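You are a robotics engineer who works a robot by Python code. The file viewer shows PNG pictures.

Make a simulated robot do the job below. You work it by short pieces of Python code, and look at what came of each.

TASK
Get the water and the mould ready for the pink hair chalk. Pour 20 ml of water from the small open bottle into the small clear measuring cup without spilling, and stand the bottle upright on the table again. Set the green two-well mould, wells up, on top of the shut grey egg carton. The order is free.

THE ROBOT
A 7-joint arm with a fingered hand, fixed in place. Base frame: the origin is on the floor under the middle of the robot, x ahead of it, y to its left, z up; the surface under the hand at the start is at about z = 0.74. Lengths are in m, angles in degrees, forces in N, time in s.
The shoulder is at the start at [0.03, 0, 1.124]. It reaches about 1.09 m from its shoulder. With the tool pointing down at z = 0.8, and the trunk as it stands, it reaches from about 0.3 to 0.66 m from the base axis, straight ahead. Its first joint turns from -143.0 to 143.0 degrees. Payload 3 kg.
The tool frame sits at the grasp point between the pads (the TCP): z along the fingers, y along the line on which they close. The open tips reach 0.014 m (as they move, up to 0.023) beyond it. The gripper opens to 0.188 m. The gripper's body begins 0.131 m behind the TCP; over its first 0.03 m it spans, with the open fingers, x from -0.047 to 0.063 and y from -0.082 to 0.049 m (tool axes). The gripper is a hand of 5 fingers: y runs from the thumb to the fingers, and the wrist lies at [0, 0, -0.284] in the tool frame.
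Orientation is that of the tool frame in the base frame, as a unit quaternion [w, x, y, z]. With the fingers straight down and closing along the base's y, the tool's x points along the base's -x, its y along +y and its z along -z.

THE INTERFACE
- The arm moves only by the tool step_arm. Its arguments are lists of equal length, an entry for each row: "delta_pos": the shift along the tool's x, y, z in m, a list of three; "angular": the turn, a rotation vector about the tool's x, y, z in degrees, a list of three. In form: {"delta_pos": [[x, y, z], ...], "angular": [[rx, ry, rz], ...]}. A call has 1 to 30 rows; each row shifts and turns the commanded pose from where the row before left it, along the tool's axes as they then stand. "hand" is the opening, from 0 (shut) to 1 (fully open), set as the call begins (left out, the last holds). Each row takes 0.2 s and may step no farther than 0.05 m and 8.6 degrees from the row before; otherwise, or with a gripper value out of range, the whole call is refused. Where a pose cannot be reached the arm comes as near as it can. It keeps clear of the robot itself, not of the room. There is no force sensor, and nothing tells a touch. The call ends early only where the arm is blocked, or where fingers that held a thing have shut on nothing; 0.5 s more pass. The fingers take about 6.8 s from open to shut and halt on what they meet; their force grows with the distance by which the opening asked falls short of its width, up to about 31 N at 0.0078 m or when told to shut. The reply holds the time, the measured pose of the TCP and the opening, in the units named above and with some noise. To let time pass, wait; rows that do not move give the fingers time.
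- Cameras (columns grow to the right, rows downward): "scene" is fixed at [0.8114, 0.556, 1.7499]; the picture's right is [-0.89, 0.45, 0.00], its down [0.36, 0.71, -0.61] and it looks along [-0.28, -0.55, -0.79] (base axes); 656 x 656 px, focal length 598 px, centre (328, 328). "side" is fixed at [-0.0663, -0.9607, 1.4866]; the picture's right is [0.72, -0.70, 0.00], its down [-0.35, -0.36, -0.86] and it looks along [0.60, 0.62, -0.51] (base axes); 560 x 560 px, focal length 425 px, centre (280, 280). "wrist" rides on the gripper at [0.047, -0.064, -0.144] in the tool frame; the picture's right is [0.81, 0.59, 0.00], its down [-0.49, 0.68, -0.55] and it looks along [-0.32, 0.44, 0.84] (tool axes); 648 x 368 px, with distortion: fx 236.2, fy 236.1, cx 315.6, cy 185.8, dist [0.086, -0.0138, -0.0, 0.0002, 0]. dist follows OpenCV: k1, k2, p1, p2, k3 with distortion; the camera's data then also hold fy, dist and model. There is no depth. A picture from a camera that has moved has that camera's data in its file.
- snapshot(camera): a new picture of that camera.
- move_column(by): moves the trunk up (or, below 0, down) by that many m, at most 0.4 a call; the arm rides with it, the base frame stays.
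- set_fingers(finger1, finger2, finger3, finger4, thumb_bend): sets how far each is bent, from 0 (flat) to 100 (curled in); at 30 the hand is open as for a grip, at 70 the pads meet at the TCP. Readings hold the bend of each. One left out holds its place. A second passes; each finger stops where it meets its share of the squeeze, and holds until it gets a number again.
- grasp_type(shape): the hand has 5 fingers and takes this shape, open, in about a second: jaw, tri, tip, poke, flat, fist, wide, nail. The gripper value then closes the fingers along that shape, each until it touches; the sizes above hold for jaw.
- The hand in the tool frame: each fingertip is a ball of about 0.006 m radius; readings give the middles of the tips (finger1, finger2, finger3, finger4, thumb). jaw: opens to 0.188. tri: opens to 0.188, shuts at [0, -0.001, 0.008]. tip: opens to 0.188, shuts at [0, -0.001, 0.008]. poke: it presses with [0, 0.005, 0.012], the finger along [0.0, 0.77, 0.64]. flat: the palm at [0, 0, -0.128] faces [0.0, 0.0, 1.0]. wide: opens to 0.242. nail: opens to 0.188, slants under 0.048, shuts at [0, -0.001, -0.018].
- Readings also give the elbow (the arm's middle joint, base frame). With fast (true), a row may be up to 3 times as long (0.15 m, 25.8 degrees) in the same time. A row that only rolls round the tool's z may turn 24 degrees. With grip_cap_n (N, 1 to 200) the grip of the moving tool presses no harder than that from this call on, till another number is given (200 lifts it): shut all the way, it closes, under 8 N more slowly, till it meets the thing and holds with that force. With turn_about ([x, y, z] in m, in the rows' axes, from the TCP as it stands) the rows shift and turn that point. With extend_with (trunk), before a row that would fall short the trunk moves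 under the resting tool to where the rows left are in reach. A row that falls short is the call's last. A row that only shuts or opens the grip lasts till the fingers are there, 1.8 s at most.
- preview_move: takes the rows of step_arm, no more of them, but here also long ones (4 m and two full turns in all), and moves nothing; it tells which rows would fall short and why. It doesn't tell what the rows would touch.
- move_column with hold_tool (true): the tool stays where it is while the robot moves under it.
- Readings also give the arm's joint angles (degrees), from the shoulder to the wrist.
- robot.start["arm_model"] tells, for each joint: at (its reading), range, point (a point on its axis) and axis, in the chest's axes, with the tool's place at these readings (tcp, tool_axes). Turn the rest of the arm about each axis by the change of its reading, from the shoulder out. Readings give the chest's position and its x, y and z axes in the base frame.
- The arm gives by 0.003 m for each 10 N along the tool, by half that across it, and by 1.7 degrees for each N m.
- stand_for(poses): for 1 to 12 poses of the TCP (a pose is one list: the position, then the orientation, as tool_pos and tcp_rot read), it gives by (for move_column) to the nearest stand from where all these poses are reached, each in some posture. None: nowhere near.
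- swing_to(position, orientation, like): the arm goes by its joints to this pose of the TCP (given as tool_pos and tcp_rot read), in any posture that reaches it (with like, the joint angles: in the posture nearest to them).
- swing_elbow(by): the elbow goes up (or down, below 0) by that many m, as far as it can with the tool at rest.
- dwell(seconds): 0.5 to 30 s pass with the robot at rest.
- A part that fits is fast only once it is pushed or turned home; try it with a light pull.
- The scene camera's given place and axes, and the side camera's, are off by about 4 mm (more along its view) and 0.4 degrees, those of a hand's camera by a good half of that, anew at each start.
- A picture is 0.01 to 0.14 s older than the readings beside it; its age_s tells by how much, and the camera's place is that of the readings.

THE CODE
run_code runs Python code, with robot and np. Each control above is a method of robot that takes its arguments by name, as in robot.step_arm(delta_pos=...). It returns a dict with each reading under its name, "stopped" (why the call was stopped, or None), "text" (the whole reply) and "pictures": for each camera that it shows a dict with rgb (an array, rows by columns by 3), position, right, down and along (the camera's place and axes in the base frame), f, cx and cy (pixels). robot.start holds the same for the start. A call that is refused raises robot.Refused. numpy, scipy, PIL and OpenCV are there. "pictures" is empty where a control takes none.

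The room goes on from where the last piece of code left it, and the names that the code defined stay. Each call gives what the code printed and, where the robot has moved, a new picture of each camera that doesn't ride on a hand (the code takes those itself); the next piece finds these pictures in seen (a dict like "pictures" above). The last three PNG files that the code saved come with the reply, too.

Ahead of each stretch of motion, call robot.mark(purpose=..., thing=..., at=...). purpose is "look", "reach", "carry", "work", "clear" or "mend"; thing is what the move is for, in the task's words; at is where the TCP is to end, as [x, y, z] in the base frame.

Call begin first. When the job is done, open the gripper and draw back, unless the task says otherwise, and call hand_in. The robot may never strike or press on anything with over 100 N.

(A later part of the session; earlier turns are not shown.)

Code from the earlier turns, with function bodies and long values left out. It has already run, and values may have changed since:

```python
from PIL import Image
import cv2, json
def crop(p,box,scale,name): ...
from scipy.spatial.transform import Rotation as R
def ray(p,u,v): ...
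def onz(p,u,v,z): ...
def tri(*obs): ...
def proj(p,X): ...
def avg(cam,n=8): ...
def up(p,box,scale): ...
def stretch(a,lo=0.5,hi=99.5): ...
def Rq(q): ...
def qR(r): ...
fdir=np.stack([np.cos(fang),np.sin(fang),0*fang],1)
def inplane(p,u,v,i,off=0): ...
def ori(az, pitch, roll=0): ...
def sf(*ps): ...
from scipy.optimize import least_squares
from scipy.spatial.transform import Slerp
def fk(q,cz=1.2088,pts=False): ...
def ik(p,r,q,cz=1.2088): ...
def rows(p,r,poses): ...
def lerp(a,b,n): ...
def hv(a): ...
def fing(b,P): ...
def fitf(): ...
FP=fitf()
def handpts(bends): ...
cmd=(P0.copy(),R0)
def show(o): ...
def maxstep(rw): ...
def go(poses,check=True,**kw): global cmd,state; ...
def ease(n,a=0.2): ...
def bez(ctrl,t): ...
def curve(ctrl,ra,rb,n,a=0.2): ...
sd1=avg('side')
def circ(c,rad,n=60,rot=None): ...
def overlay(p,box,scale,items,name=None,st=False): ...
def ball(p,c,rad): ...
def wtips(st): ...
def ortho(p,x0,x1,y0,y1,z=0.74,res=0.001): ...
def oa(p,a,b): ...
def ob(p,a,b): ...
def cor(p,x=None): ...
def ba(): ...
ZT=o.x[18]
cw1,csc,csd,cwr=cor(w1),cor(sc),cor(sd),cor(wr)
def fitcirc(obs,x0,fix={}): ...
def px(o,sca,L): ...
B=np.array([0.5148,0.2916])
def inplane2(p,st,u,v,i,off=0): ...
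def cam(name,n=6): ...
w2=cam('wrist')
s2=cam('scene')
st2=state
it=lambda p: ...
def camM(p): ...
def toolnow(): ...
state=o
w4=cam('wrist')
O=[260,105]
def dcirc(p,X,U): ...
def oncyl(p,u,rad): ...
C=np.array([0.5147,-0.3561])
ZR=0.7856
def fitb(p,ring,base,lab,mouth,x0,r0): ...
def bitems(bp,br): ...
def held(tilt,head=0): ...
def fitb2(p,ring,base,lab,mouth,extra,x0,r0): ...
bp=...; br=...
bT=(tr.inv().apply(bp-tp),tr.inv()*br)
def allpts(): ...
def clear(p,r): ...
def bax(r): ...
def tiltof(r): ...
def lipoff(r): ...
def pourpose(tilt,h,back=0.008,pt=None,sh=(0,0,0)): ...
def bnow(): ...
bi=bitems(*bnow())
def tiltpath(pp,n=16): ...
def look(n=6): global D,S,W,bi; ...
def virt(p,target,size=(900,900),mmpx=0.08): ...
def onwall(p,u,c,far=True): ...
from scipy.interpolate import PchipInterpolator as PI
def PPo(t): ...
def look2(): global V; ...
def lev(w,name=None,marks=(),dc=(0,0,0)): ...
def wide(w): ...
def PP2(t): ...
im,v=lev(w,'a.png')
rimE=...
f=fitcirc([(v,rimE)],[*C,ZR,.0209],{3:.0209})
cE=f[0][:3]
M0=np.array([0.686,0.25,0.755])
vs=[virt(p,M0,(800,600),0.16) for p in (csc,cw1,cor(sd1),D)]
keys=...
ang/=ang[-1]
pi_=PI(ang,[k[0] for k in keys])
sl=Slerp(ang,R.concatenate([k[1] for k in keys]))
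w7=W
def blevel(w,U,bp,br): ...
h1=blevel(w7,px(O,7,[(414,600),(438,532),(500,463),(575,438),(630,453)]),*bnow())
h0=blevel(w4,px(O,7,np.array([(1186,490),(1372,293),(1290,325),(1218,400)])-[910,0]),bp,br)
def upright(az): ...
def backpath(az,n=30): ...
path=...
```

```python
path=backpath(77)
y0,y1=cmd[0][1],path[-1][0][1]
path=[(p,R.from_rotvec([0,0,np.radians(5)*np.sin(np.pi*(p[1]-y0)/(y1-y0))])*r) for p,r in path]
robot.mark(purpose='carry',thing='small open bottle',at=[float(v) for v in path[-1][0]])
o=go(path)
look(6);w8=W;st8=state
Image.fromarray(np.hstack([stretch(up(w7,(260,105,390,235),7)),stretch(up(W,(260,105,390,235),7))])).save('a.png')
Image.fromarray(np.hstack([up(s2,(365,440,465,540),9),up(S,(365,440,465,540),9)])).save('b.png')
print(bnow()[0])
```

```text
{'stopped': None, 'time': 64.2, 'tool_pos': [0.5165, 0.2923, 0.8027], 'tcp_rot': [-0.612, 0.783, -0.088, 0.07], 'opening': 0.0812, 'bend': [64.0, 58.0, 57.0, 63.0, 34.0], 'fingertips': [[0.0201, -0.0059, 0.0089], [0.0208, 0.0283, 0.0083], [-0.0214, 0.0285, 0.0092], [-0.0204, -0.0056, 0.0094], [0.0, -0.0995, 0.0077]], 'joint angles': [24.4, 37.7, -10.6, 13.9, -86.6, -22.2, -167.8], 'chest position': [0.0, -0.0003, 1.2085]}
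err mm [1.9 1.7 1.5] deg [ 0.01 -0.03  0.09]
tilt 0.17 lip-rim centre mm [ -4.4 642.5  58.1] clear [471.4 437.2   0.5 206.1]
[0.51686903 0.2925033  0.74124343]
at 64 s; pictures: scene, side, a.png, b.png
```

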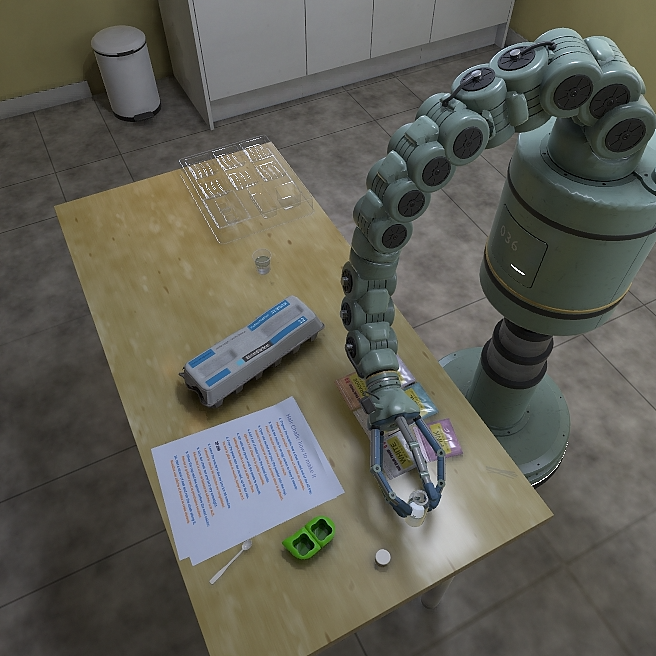

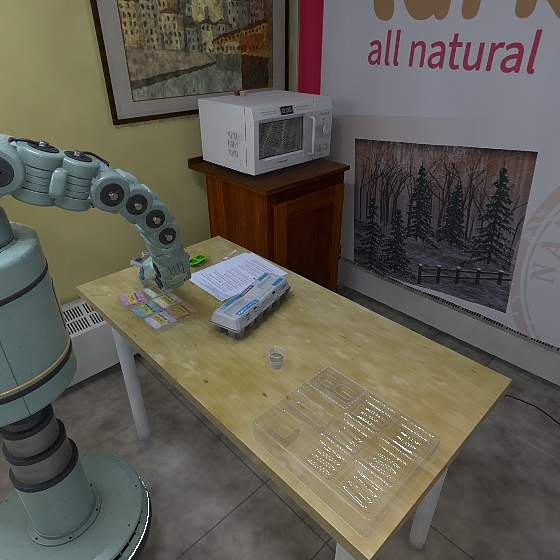

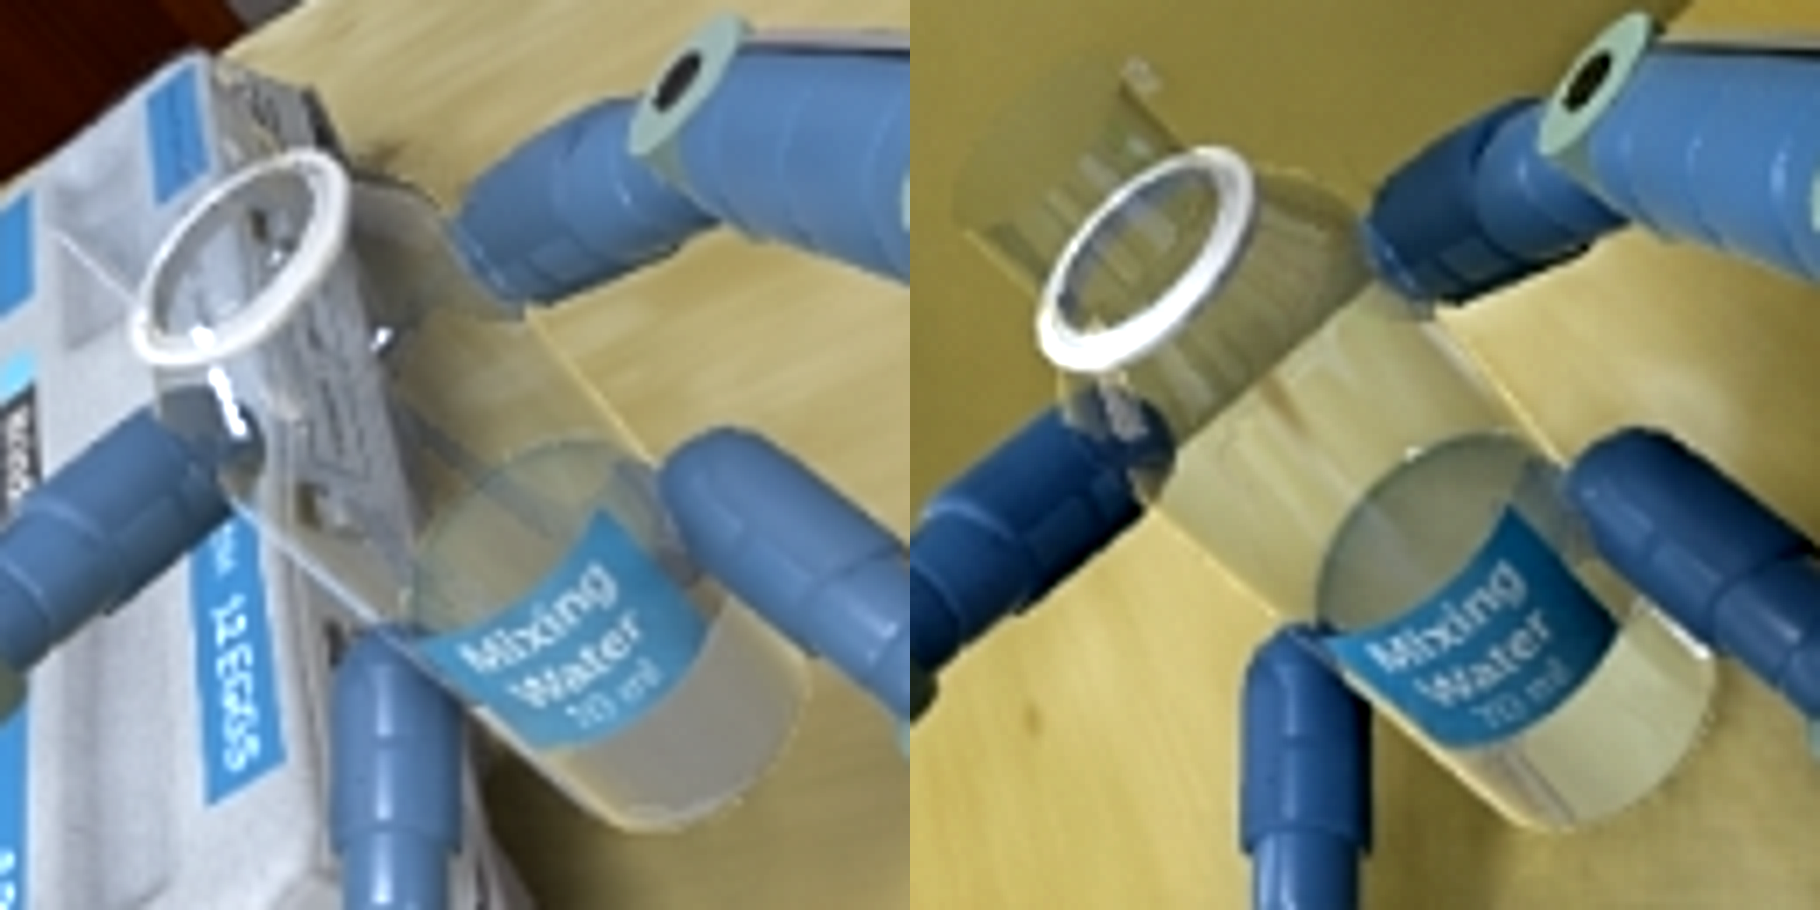

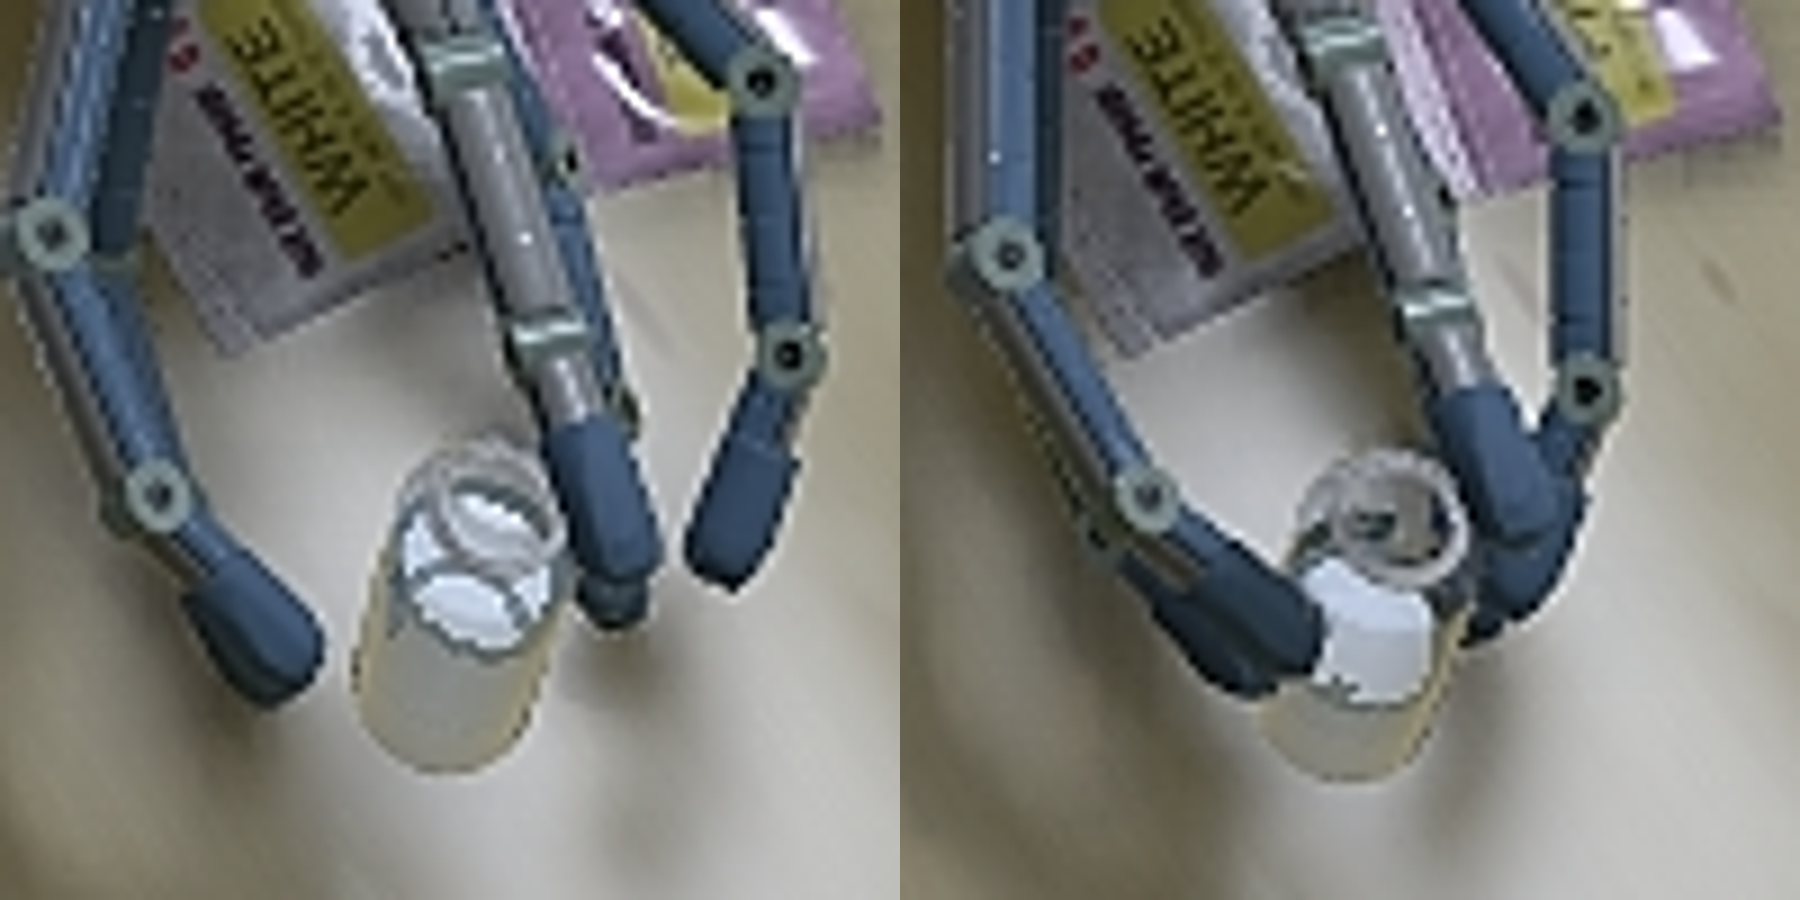

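```python
v2=virt(w2,M0,(800,600),0.16)
print(tri((vs[0],329,182),(vs[1],529,323)),tri((vs[0],484,408),(vs[1],288,238),(v2,257,257)))
print('well top corner',tri((vs[0],505,118),(vs[1],365,416),(v2,420,435)),tri((vs[0],606,232),(vs[1],222,360),(v2,248,408)))
print('foot',onz(vs[1],375,497,ZT),onz(vs[1],255,472,ZT),onz(v2,420,512,ZT),onz(v2,275,492,ZT))
def grid(im,x0,y0,res,step=0.01):
    im=im.copy()
    for x in np.arange(np.ceil(x0/step)*step,x0+im.shape[1]*res,step):
        for y in np.arange(np.ceil(y0/step)*step,y0+im.shape[0]*res,step):cv2.circle(im,(int((x-x0)/res),int((y-y0)/res)),1,(255,0,0),-1)
    return im
Image.fromarray(np.hstack([grid(ortho(p,.62,.75,.2,.3,z=.762,res=.0002),.62,.2,.0002) for p in(csc,cw1)])).save('a.png')
ims=[ortho(p,.48,.8,-.23,-.04,z=.811,res=.0004) for p in(csc,cwr,cor(sd1),w7)]
Image.fromarray(stretch(np.vstack([np.hstack(ims[:2]),np.hstack(ims[2:])]))).save('b.png')
```

```text
(array([0.69019422, 0.22799628, 0.75979321]), [0.0009746146121868552, 0.0009746146121868715]) (array([0.68140811, 0.27270694, 0.75840383]), [0.0004199354352957039, 0.0013004823513615726, 0.0009627301901971414])
well top corner (array([0.65830965, 0.23056593, 0.75956549]), [0.0015089554253092938, 0.00022761311666979415, 0.0013708969772379385]) (array([0.65125258, 0.25443339, 0.7603403 ]), [0.0010420206590561261, 0.0006841572438864425, 0.001613794911025964])
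foot [0.66125339 0.23181757 0.74072636] [0.65250861 0.24915363 0.74072636] [0.65914101 0.23224931 0.74072636] [0.65229397 0.25349756 0.74072636]
at 64 s; pictures: a.png, b.png
```

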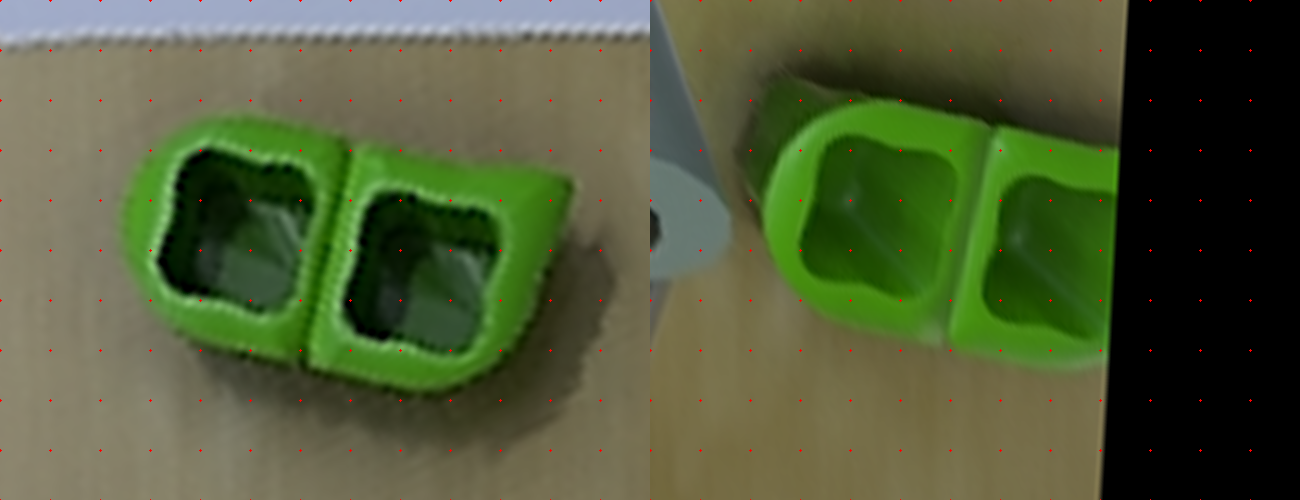

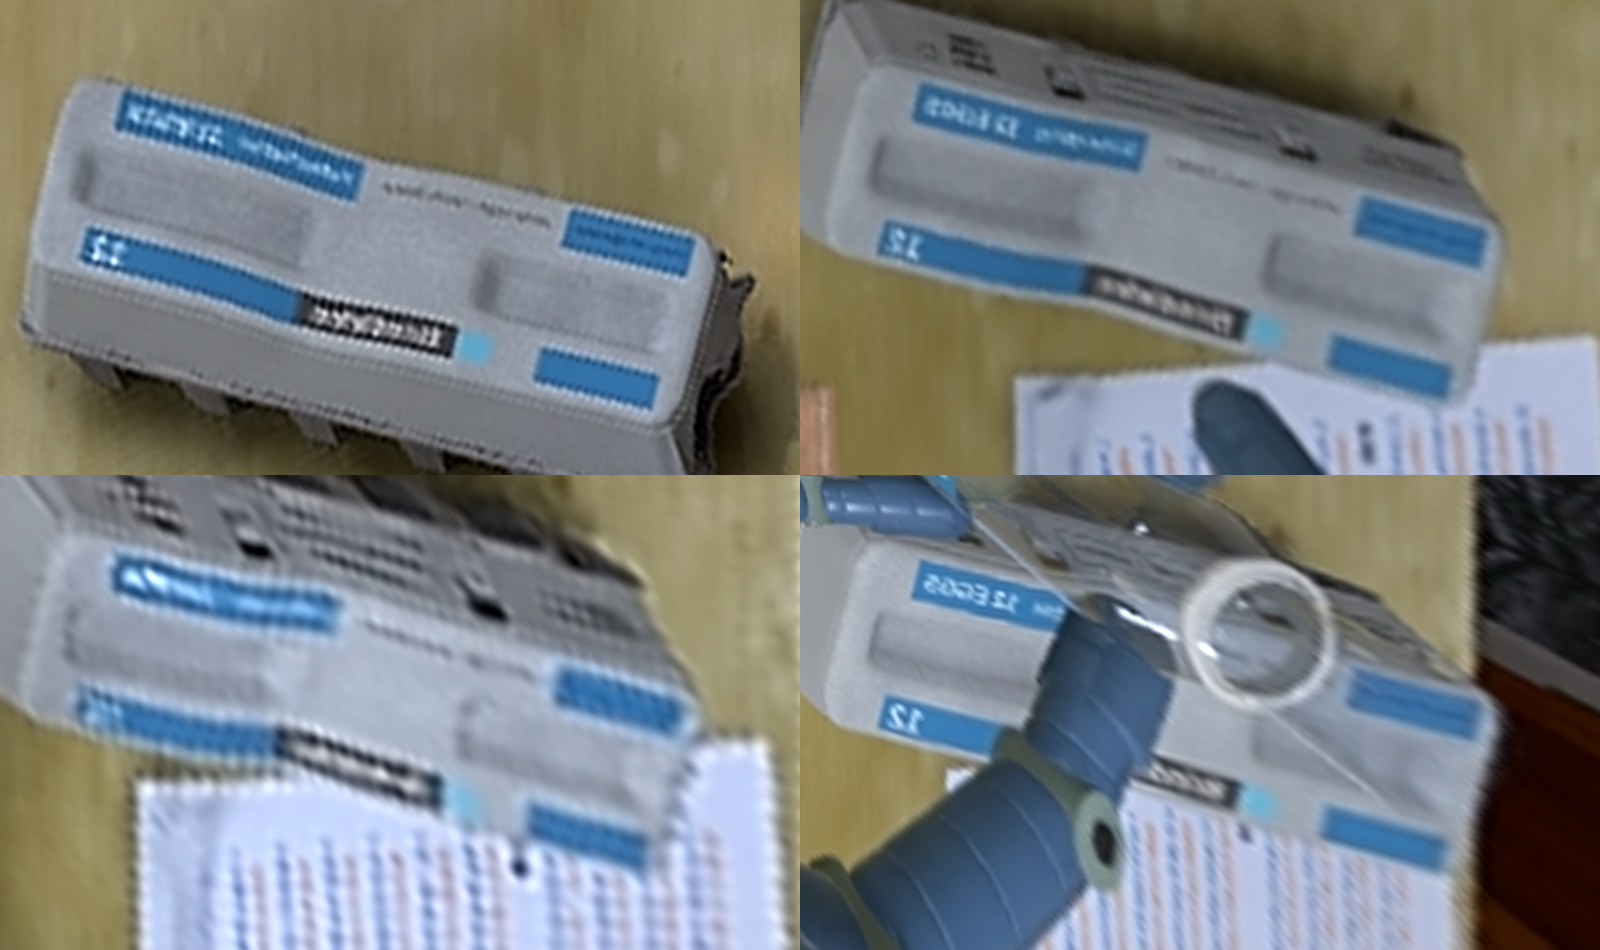

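```python
def oc(p,a,b):return (p,*proj(p,[.48+a*.0004,-.23+b*.0004,.811])[0])
csd1=cor(sd1)
for nm,a,b,c in [('blue L',(123,91),(120,83),(118,77)),('blue R',(359,181),(343,153),(336,143)),('black L',(300,309),(287,279),(280,268)),('square',(473,348),(466,331),(463,328)),('far blue',(565,225),(557,215),(557,210)),('far blue2',(538,365),(532,352),(532,347)),('12',(83,245),(82,238),(79,230))]:
    x,e=tri(oc(csc,*a),oc(cwr,*b),oc(csd1,*c));print(nm,x.round(4),np.round(e,4))
robot.mark(purpose='clear',thing='small open bottle',at=[0.50,0.21,0.86])
o=robot.set_fingers(finger1=8,finger2=51,finger3=51,finger4=8,thumb_bend=45);state=o;show(o)
W=cam('wrist');S=cam('scene')
crop(W,(0,0,648,368),2,'a.png');crop(S,(290,380,530,580),5,'b.png')
```

```text
blue L [ 0.5289 -0.1958  0.8085] [0.0005 0.0004 0.0008]
blue R [ 0.6221 -0.1636  0.8031] [0.     0.0002 0.0002]
black L [ 0.5989 -0.1124  0.8031] [0.0008 0.0002 0.0009]
square [ 0.6691 -0.0939  0.807 ] [0.0006 0.0004 0.0003]
far blue [ 0.7057 -0.1422  0.808 ] [0.     0.0005 0.0005]
far blue2 [ 0.6955 -0.0867  0.8078] [0.0008 0.0003 0.001 ]
12 [ 0.5133 -0.1339  0.8087] [0.0008 0.0007 0.0011]
{'stopped': None, 'time': 65.4, 'tool_pos': [0.5165, 0.2921, 0.8023], 'tcp_rot': [-0.612, 0.783, -0.088, 0.07], 'opening': 0.0673, 'bend': [49.0, 51.0, 51.0, 49.0, 46.0], 'fingertips': [[0.0506, -0.0171, 0.0142], [0.0293, 0.0412, 0.0079], [-0.0297, 0.041, 0.0086], [-0.0509, -0.0166, 0.0137], [0.0002, -0.0809, 0.0105]], 'joint angles': [24.4, 37.7, -10.7, 13.9, -86.6, -22.2, -167.8], 'chest position': [0.0001, -0.0004, 1.2085]}
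at 65 s; pictures: scene, side, a.png, b.png
```

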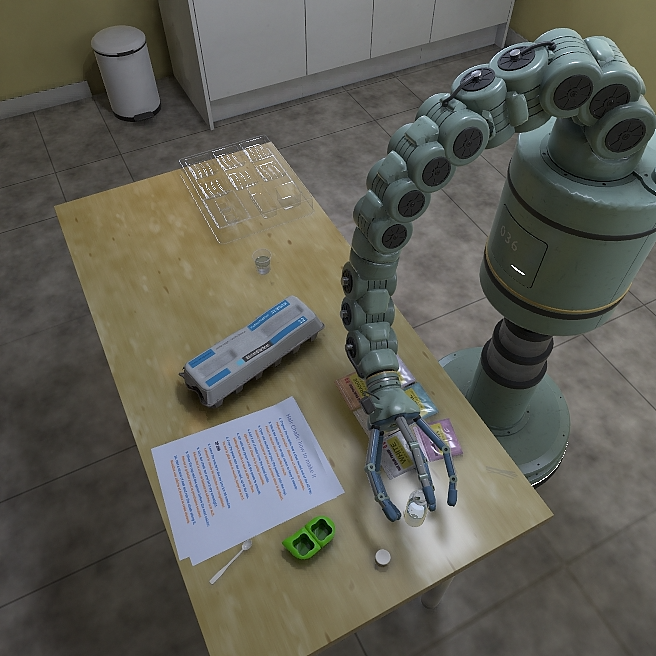

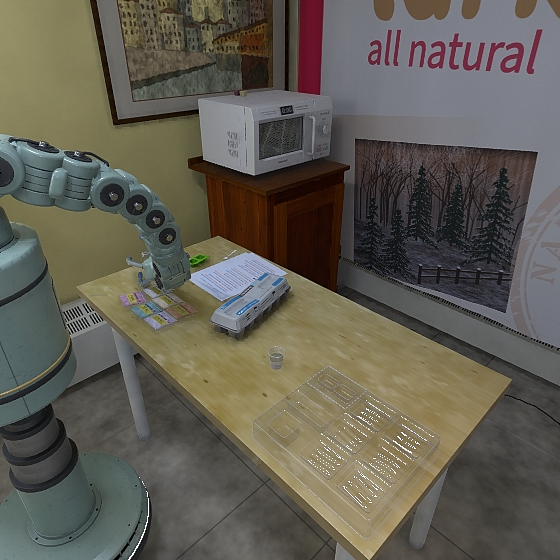

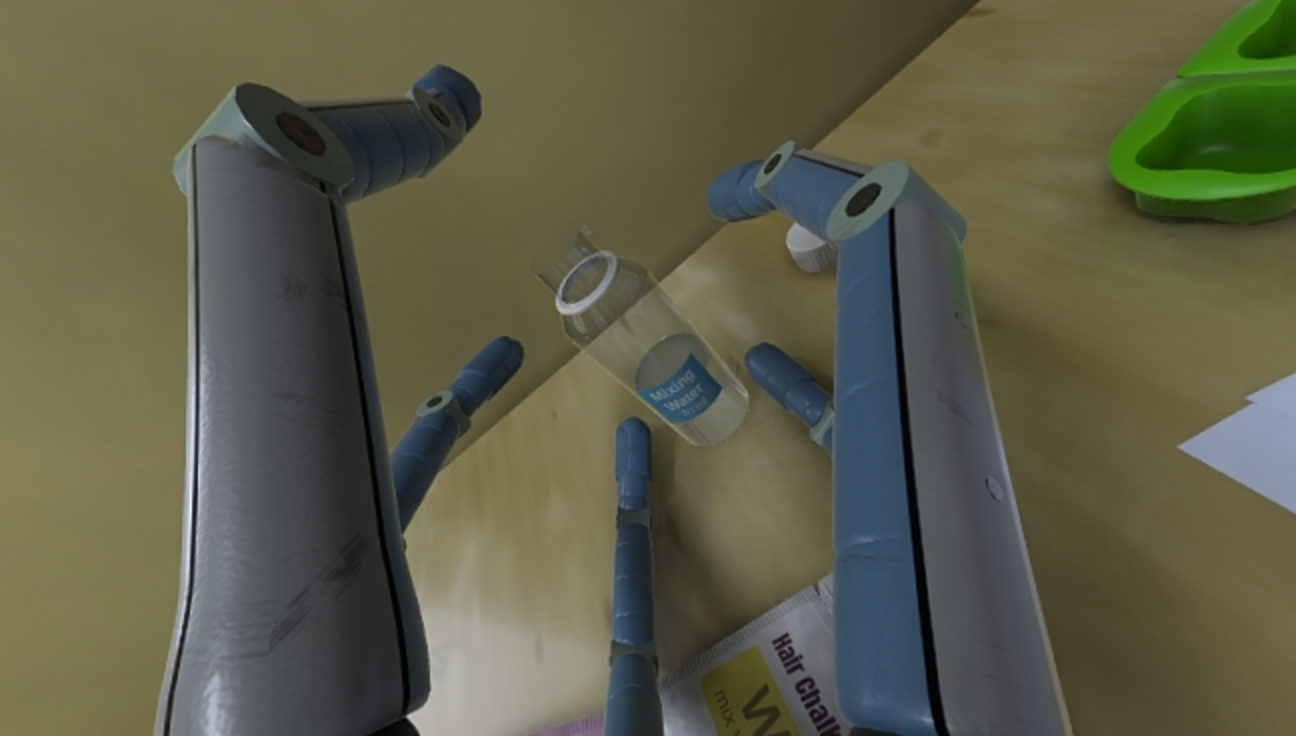

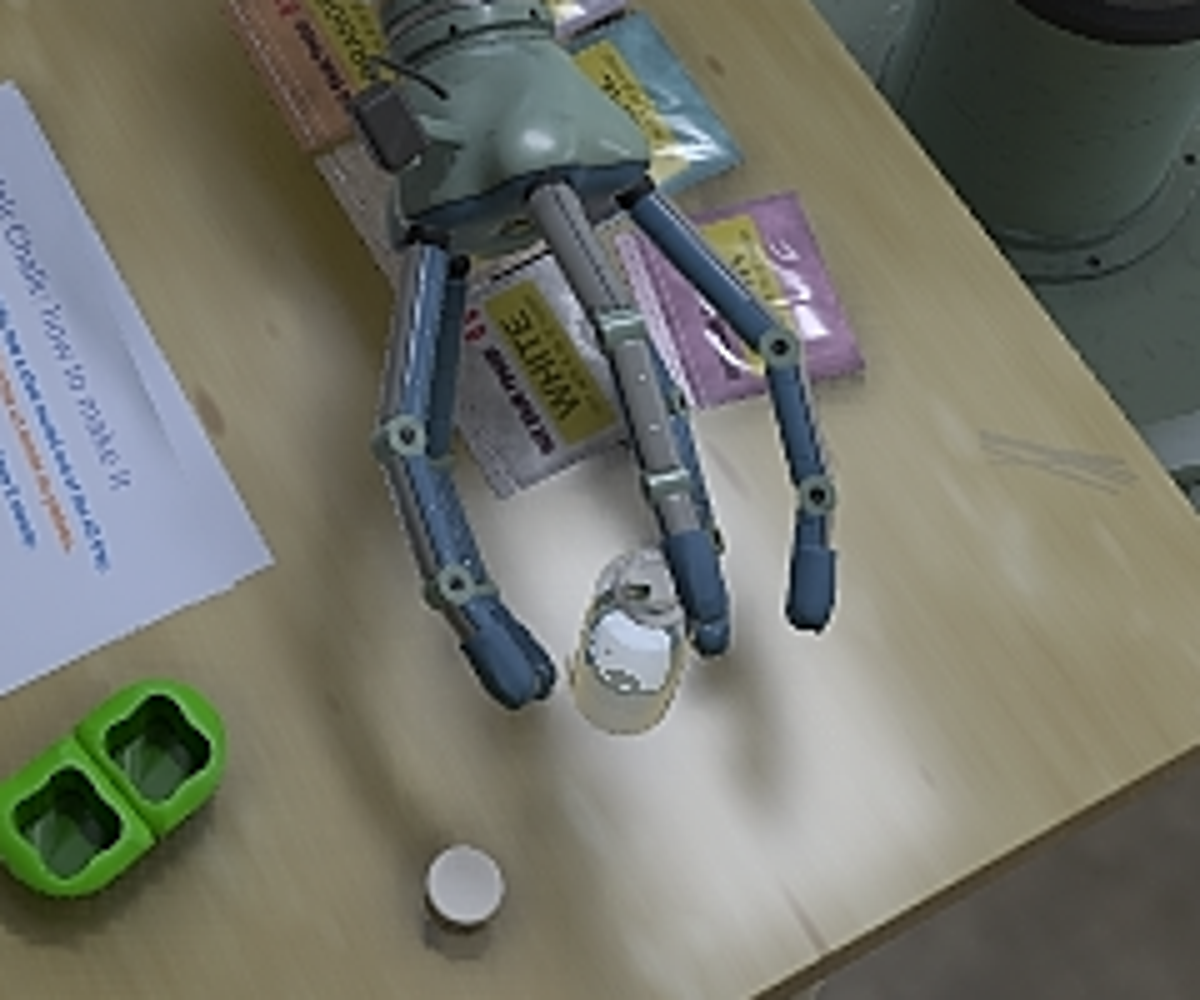

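```python
Bn=np.array([0.5163,0.2925]);M=np.array([0.686,0.2503]);MA=12
def rdown(yaw,tilt,head):
    b=R.from_matrix(np.stack([-hv(yaw),hv(yaw+90),[0,0,-1]],1));return R.from_rotvec(-np.radians(tilt)*hv(head+90))*b
Rm=rdown(MA,11,23);print(Rm.apply([0,0,1]))
def hpts(Ks):return np.vstack([(lambda k:k[:,:1]*fdir[i]+k[:,1:]*np.array([0,0,1]))(np.vstack([np.linspace(k_[j],k_[j+1],10) for j in range(3)])) for i,k_ in Ks])
k51=[(.035,-.141),(.073,-.071),(.069,-.023),(.051,.008)];k45=[(.035,-.141),(.078,-.075),(.08,-.027),(.066,.008)];k49=[(.035,-.141),(.067,-.07),(.065,-.021),(.053,.014)]
k8=[(.035,-.141),(.09,-.087),(.122,-.05),(.146,-.02)];k30=fing(30,FP)
HE=hpts([(1,k51),(2,k51),(4,k45),(0,k49),(3,k49),(0,k8),(3,k8),(0,k30),(3,k30)])
def clear2(p,r,H=None):
    X=r.apply(HE if H is None else H)+p
    q=np.stack([np.linalg.norm(X[:,:2]-Bn,axis=1)-.018,X[:,2]-.844],1);db=np.linalg.norm(np.maximum(q,0),axis=1).min()-.0065
    return (np.array([db,X[:,2].min()-.0065-ZT])*1000).round(1)
gm=np.r_[M,ZT+0.0115]-0.002*hv(MA)-Rm.apply([0,0,.008]);print(gm)
top=gm+[0,0,0.13]
def sm(x):x=np.clip(x,0,1);return x*x*(3-2*x)
def topath(mid,n=30):
    a=cmd[0];ctrl=[a,a-0.07*hv(77)+[0,0,0.035],a-0.14*hv(77)+[0.03,0,0.13],top+[-0.05,-0.06,0.06],top]
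    out=[]
    for t in ease(n,.2):
        u=np.clip((t-.08)/.92,0,1);u=.5*u+.5*sm(u)
        r1=Slerp([0,1],R.concatenate([cmd[1],mid]))(u);r2=Slerp([0,1],R.concatenate([mid,Rm]))(u)
        out.append((bez(ctrl,t),Slerp([0,1],R.concatenate([r1,r2]))(u)))
    return out
mids={'slerp':Slerp([0,1],R.concatenate([cmd[1],Rm]))(.5),'a':ori(40,40,30),'b':ori(25,35,30),'c':ori(60,55,60),'d':ori(15,30,40)}
for k,m in mids.items():
    path=topath(m,24);print(k,maxstep(rows(*cmd,path)),np.min([clear2(*p) for p in path],0),np.min([clear2(*p) for p in path[6:]],0),robot.preview_move(**rows(*cmd,path))['text'].split('\n')[0][:200])
print(ik(gm,Rm,np.array([-20,33,0,2,0,20,-80.]),1.2088-.09))
```

```text
[ 0.17564061  0.07455501 -0.98162718]
[0.68263858 0.24928774 0.76007937]
slerp (np.float64(0.01785617764353475), np.float64(10.892854635250458)) [5.  6.1] [29.9 46.9] every row is in reach
a (np.float64(0.017856177643534747), np.float64(11.190659909828364)) [5.  6.1] [29.  50.1] every row is in reach
b (np.float64(0.017856177643534754), np.float64(10.946895576977559)) [5.  6.1] [27.8 48.7] every row is in reach
c (np.float64(0.01785617764353475), np.float64(10.93975004909279)) [5.  6.1] [29.3 50.3] every row is in reach
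d (np.float64(0.01785617764353475), np.float64(10.974967825671103)) [5.  6.1] [28.2 46. ] every row is in reach
(array([-20.26363423,  31.9915884 ,  -0.28629145,   1.62317564,
         0.38680897,  22.18018653, -81.29245111]), np.float64(0.00032298886860805106))
at 65 s; pictures: scene, side
```

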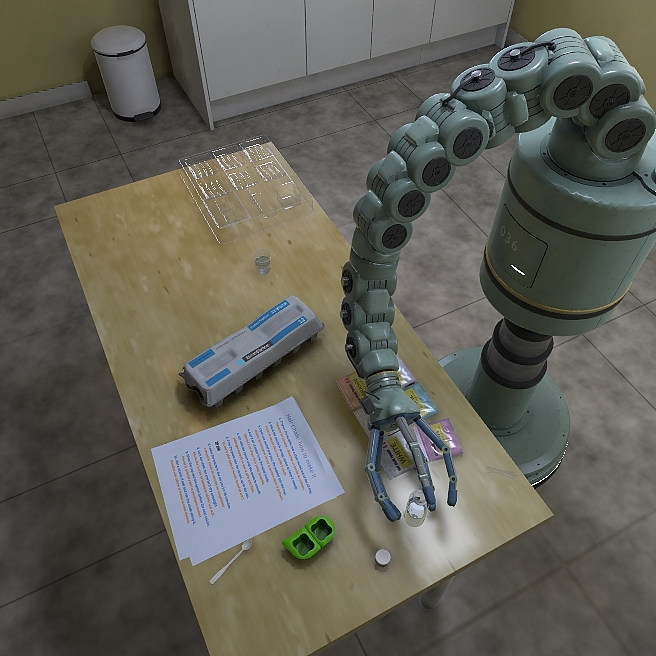

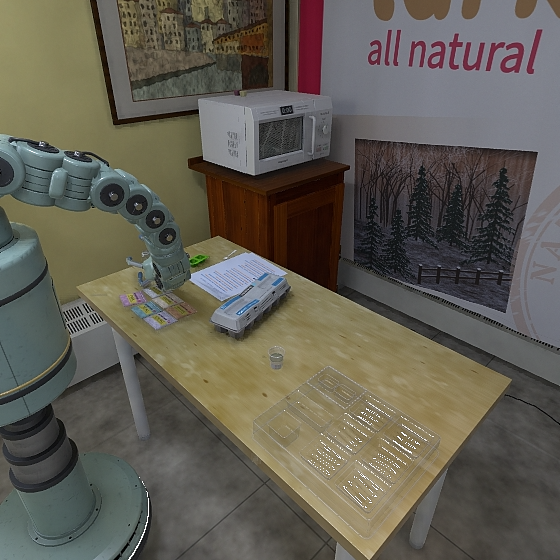

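```python
a=cmd[0];ctrl=[a,a-0.08*hv(77)+[0,0,0.04],a-0.14*hv(77)+[0.03,0,0.13],top+[-0.05,-0.06,0.06],top]
sl=Slerp([0,1],R.concatenate([cmd[1],Rm]));us=np.r_[np.zeros(6),np.minimum(ease(24,.18),1)]
path=[(bez(ctrl,t),sl(u)) for t,u in zip(ease(30,.13),us)]
print(maxstep(rows(*cmd,path)),[tuple(clear2(*p).tolist()) for p in path[::2]])
assert np.min([clear2(*p) for p in path])>4.5
robot.mark(purpose='reach',thing='green two-well mould',at=[float(v) for v in gm])
o=go(path)
W=cam('wrist');S=cam('scene');w9=W;st9=state
crop(W,(0,0,648,368),2,'a.png')
print(wtips(state).round(4))
```

```text
(np.float64(0.013938536063895557), np.float64(7.824923581032075)) [(5.0, 6.1), (9.9, 12.9), (23.9, 27.4), (34.1, 43.9), (43.6, 58.6), (51.6, 72.3), (52.3, 87.6), (57.4, 104.0), (67.2, 118.7), (80.9, 123.6), (88.5, 123.9), (84.6, 123.0), (87.1, 121.8), (97.3, 119.0), (102.5, 116.4)]
{'stopped': None, 'time': 72.3, 'tool_pos': [0.685, 0.2504, 0.8906], 'tcp_rot': [0.094, -0.102, 0.99, 0.029], 'opening': 0.1139, 'bend': [8.0, 51.0, 51.0, 8.0, 46.0], 'fingertips': [[0.1258, -0.041, -0.0093], [0.0293, 0.0412, 0.0079], [-0.0297, 0.041, 0.0086], [-0.1269, -0.041, -0.0091], [-0.0002, -0.0656, 0.0085]], 'joint angles': [-5.4, 31.5, -10.5, 0.3, -2.5, 24.5, -74.9], 'chest position': [0.0002, -0.0004, 1.2085]}
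err mm [2.4 1.1 0.5] deg [ 0.16 -0.25 -0.23]
[[0.5709 0.1849 0.874 ]
 [0.6497 0.2855 0.8788]
 [0.7066 0.297  0.8894]
 [0.8139 0.2346 0.9223]
 [0.7003 0.187  0.8798]]
at 72 s; pictures: scene, side, a.png
```

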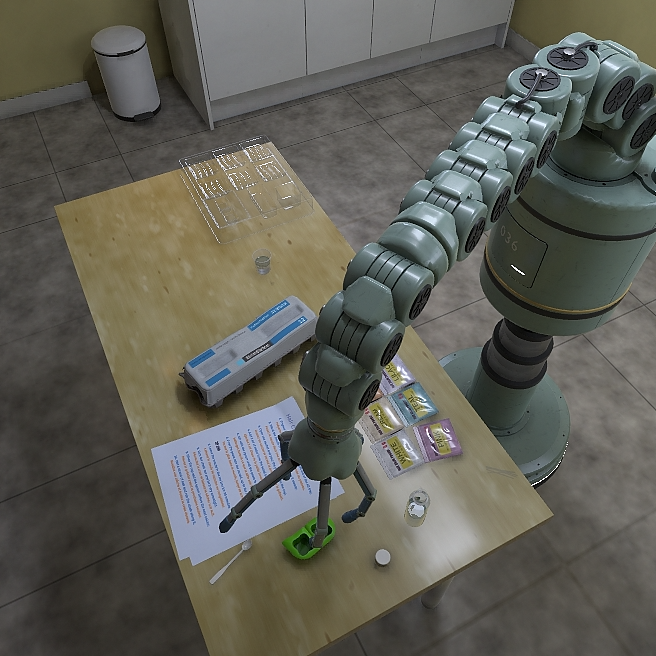

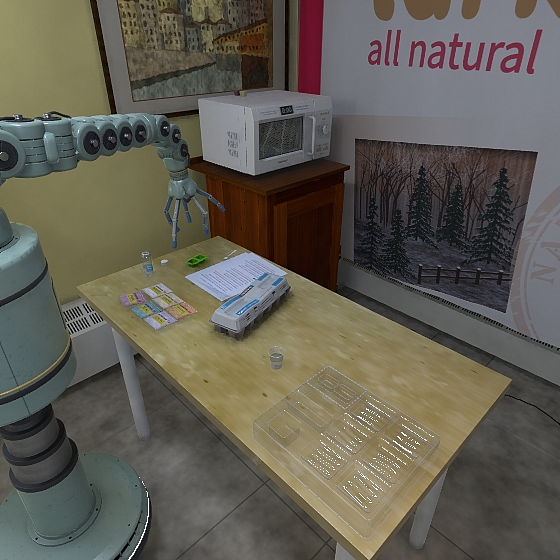

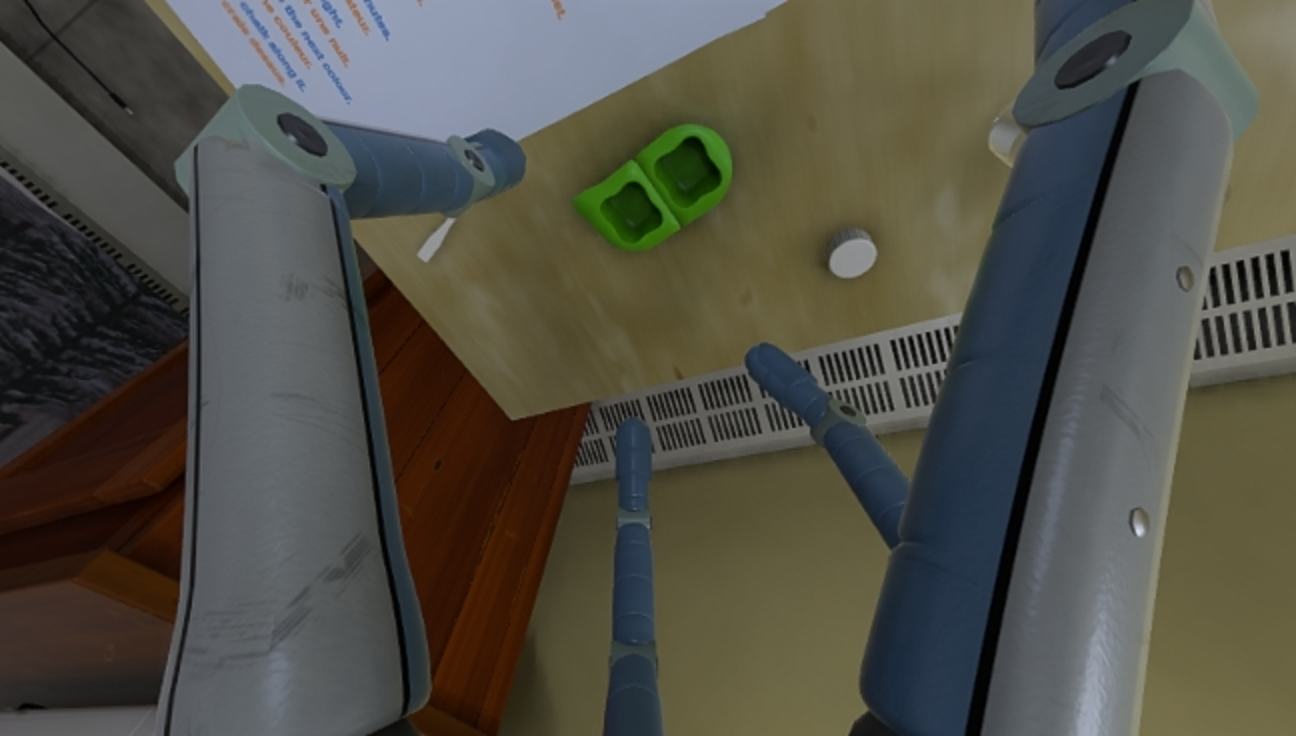

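```python
o=robot.set_fingers(finger1=0,thumb_bend=52)
o=robot.move_column(by=-0.10);state=o;show(o);cmd=(cmd[0]+[0,0,-0.10],cmd[1])
W=cam('wrist');S=cam('scene');D=cam('side');w10=W;st10=state
crop(W,(0,0,648,368),2,'a.png')
print(wtips(state).round(4),cmd[0],toolnow()[0])
Image.fromarray(np.hstack([grid(ortho(p,.63,.745,.2,.3,z=.759,res=.0002),.63,.2,.0002) for p in(csc,w9,W)])).save('b.png')
```

```text
{'stopped': None, 'time': 74.9, 'tool_pos': [0.6817, 0.2511, 0.7884], 'tcp_rot': [0.093, -0.102, 0.99, 0.029], 'opening': 0.1229, 'bend': [0.0, 51.0, 51.0, 8.0, 52.0], 'fingertips': [[0.1367, -0.0437, -0.0166], [0.0293, 0.0412, 0.0079], [-0.0297, 0.041, 0.0086], [-0.1269, -0.041, -0.0091], [0.0004, -0.0484, 0.0069]], 'joint angles': [-6.7, 30.7, -9.7, 1.1, -1.5, 24.2, -75.3], 'chest position': [0.0004, 0.0005, 1.1007]}
[[0.5563 0.1802 0.777 ]
 [0.6464 0.2862 0.7767]
 [0.7033 0.2977 0.7872]
 [0.8106 0.2353 0.8199]
 [0.6926 0.2042 0.7797]] [0.68263858 0.24928774 0.79007937] [0.68201464 0.2490779  0.78880522]
at 75 s; pictures: scene, side, a.png, b.png
```

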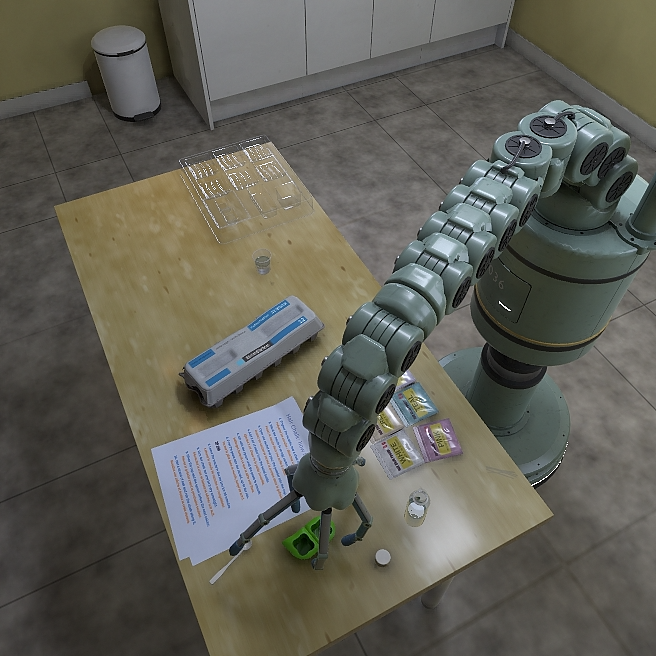

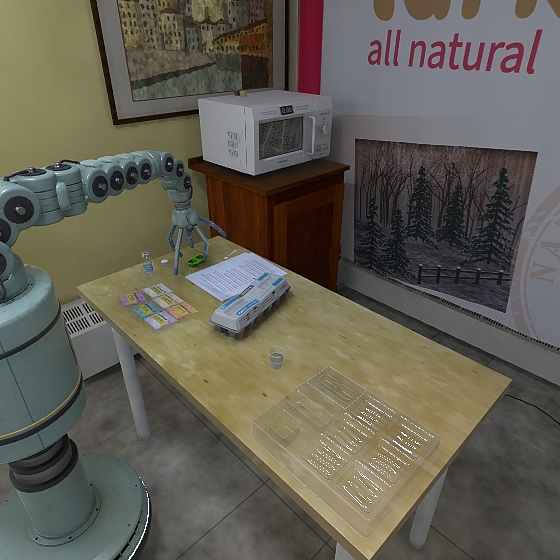

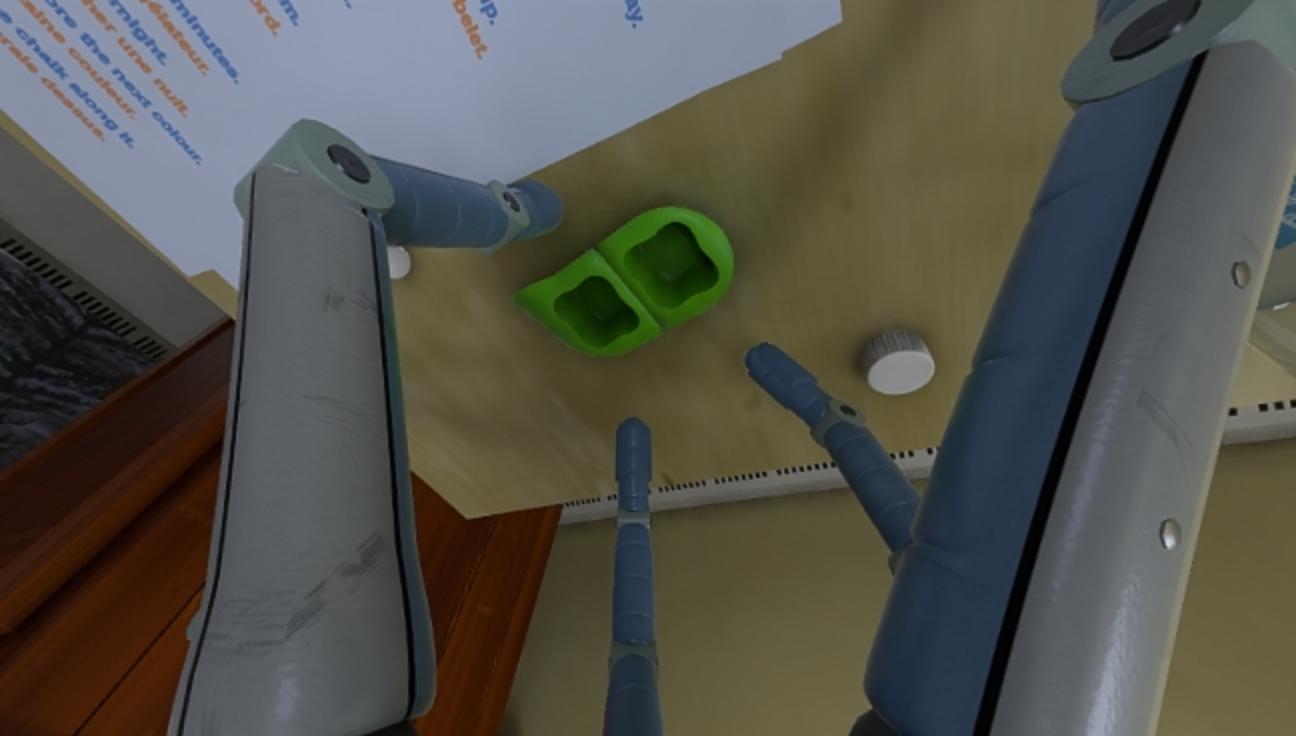

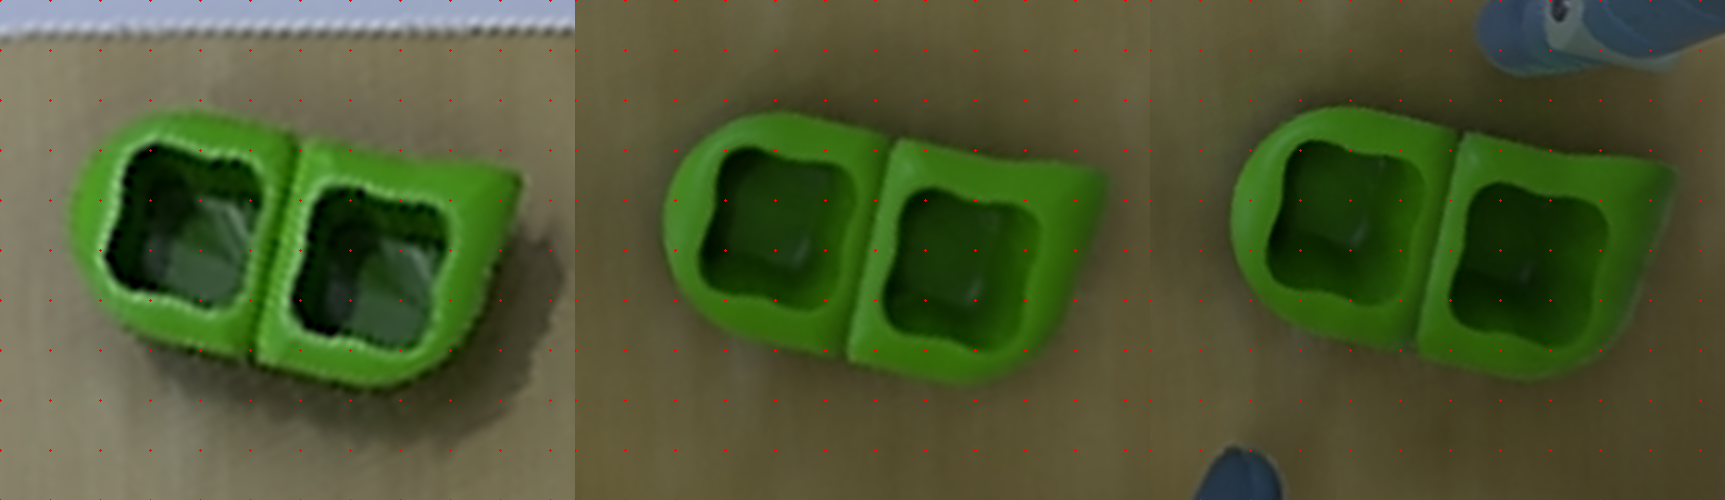

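```python
M=np.array([0.6863,0.2493]);MA=12.5
Rm=rdown(MA,10,21)
gm=np.r_[M,ZT+0.0128]-0.0015*hv(MA)-Rm.apply([0,0,.008])
print(gm,(Rm.apply(state['fingertips'])+gm)[:,2]-ZT)
robot.mark(purpose='reach',thing='green two-well mould',at=[float(v) for v in gm])
o=go(curve([cmd[0],gm],cmd[1],Rm,6,.4),grip_cap_n=8)
W=cam('wrist');S=cam('scene');D=cam('side');w11=W;st11=state
print(((wtips(state)-np.r_[M,ZT])@np.stack([hv(MA),hv(MA+90),[0,0,1]],1)).round(4),toolnow()[0])
crop(W,(220,70,420,250),5,'a.png')
Image.fromarray(np.hstack([up(D,(160,225,235,295),12),up(S,(270,500,365,584),10)])).save('b.png')
```

```text
[0.68353864 0.2484775  0.76140482] [0.01242766 0.00892395 0.01836216 0.05038178 0.01257232]
{'stopped': None, 'time': 76.6, 'tool_pos': [0.6844, 0.2509, 0.7626], 'tcp_rot': [0.084, -0.107, 0.99, 0.024], 'opening': 0.1229, 'bend': [0.0, 51.0, 51.0, 8.0, 52.0], 'fingertips': [[0.1367, -0.0437, -0.0166], [0.0293, 0.0412, 0.0079], [-0.0297, 0.041, 0.0086], [-0.1269, -0.041, -0.0091], [0.0004, -0.0484, 0.0069]], 'joint angles': [-11.4, 33.3, -6.6, -1.7, -2.7, 25.7, -77.7], 'chest position': [0.0003, -0.0005, 1.1011]}
err mm [0.9 2.4 1.2] deg [ 0.22  0.06 -0.14]
[[-0.139  -0.0415  0.0135]
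 [-0.029   0.0435  0.0103]
 [ 0.0292  0.043   0.0197]
 [ 0.1219 -0.04    0.0514]
 [-0.0007 -0.0462  0.0136]] [0.68296588 0.24881566 0.76199049]
at 77 s; pictures: scene, side, a.png, b.png
```

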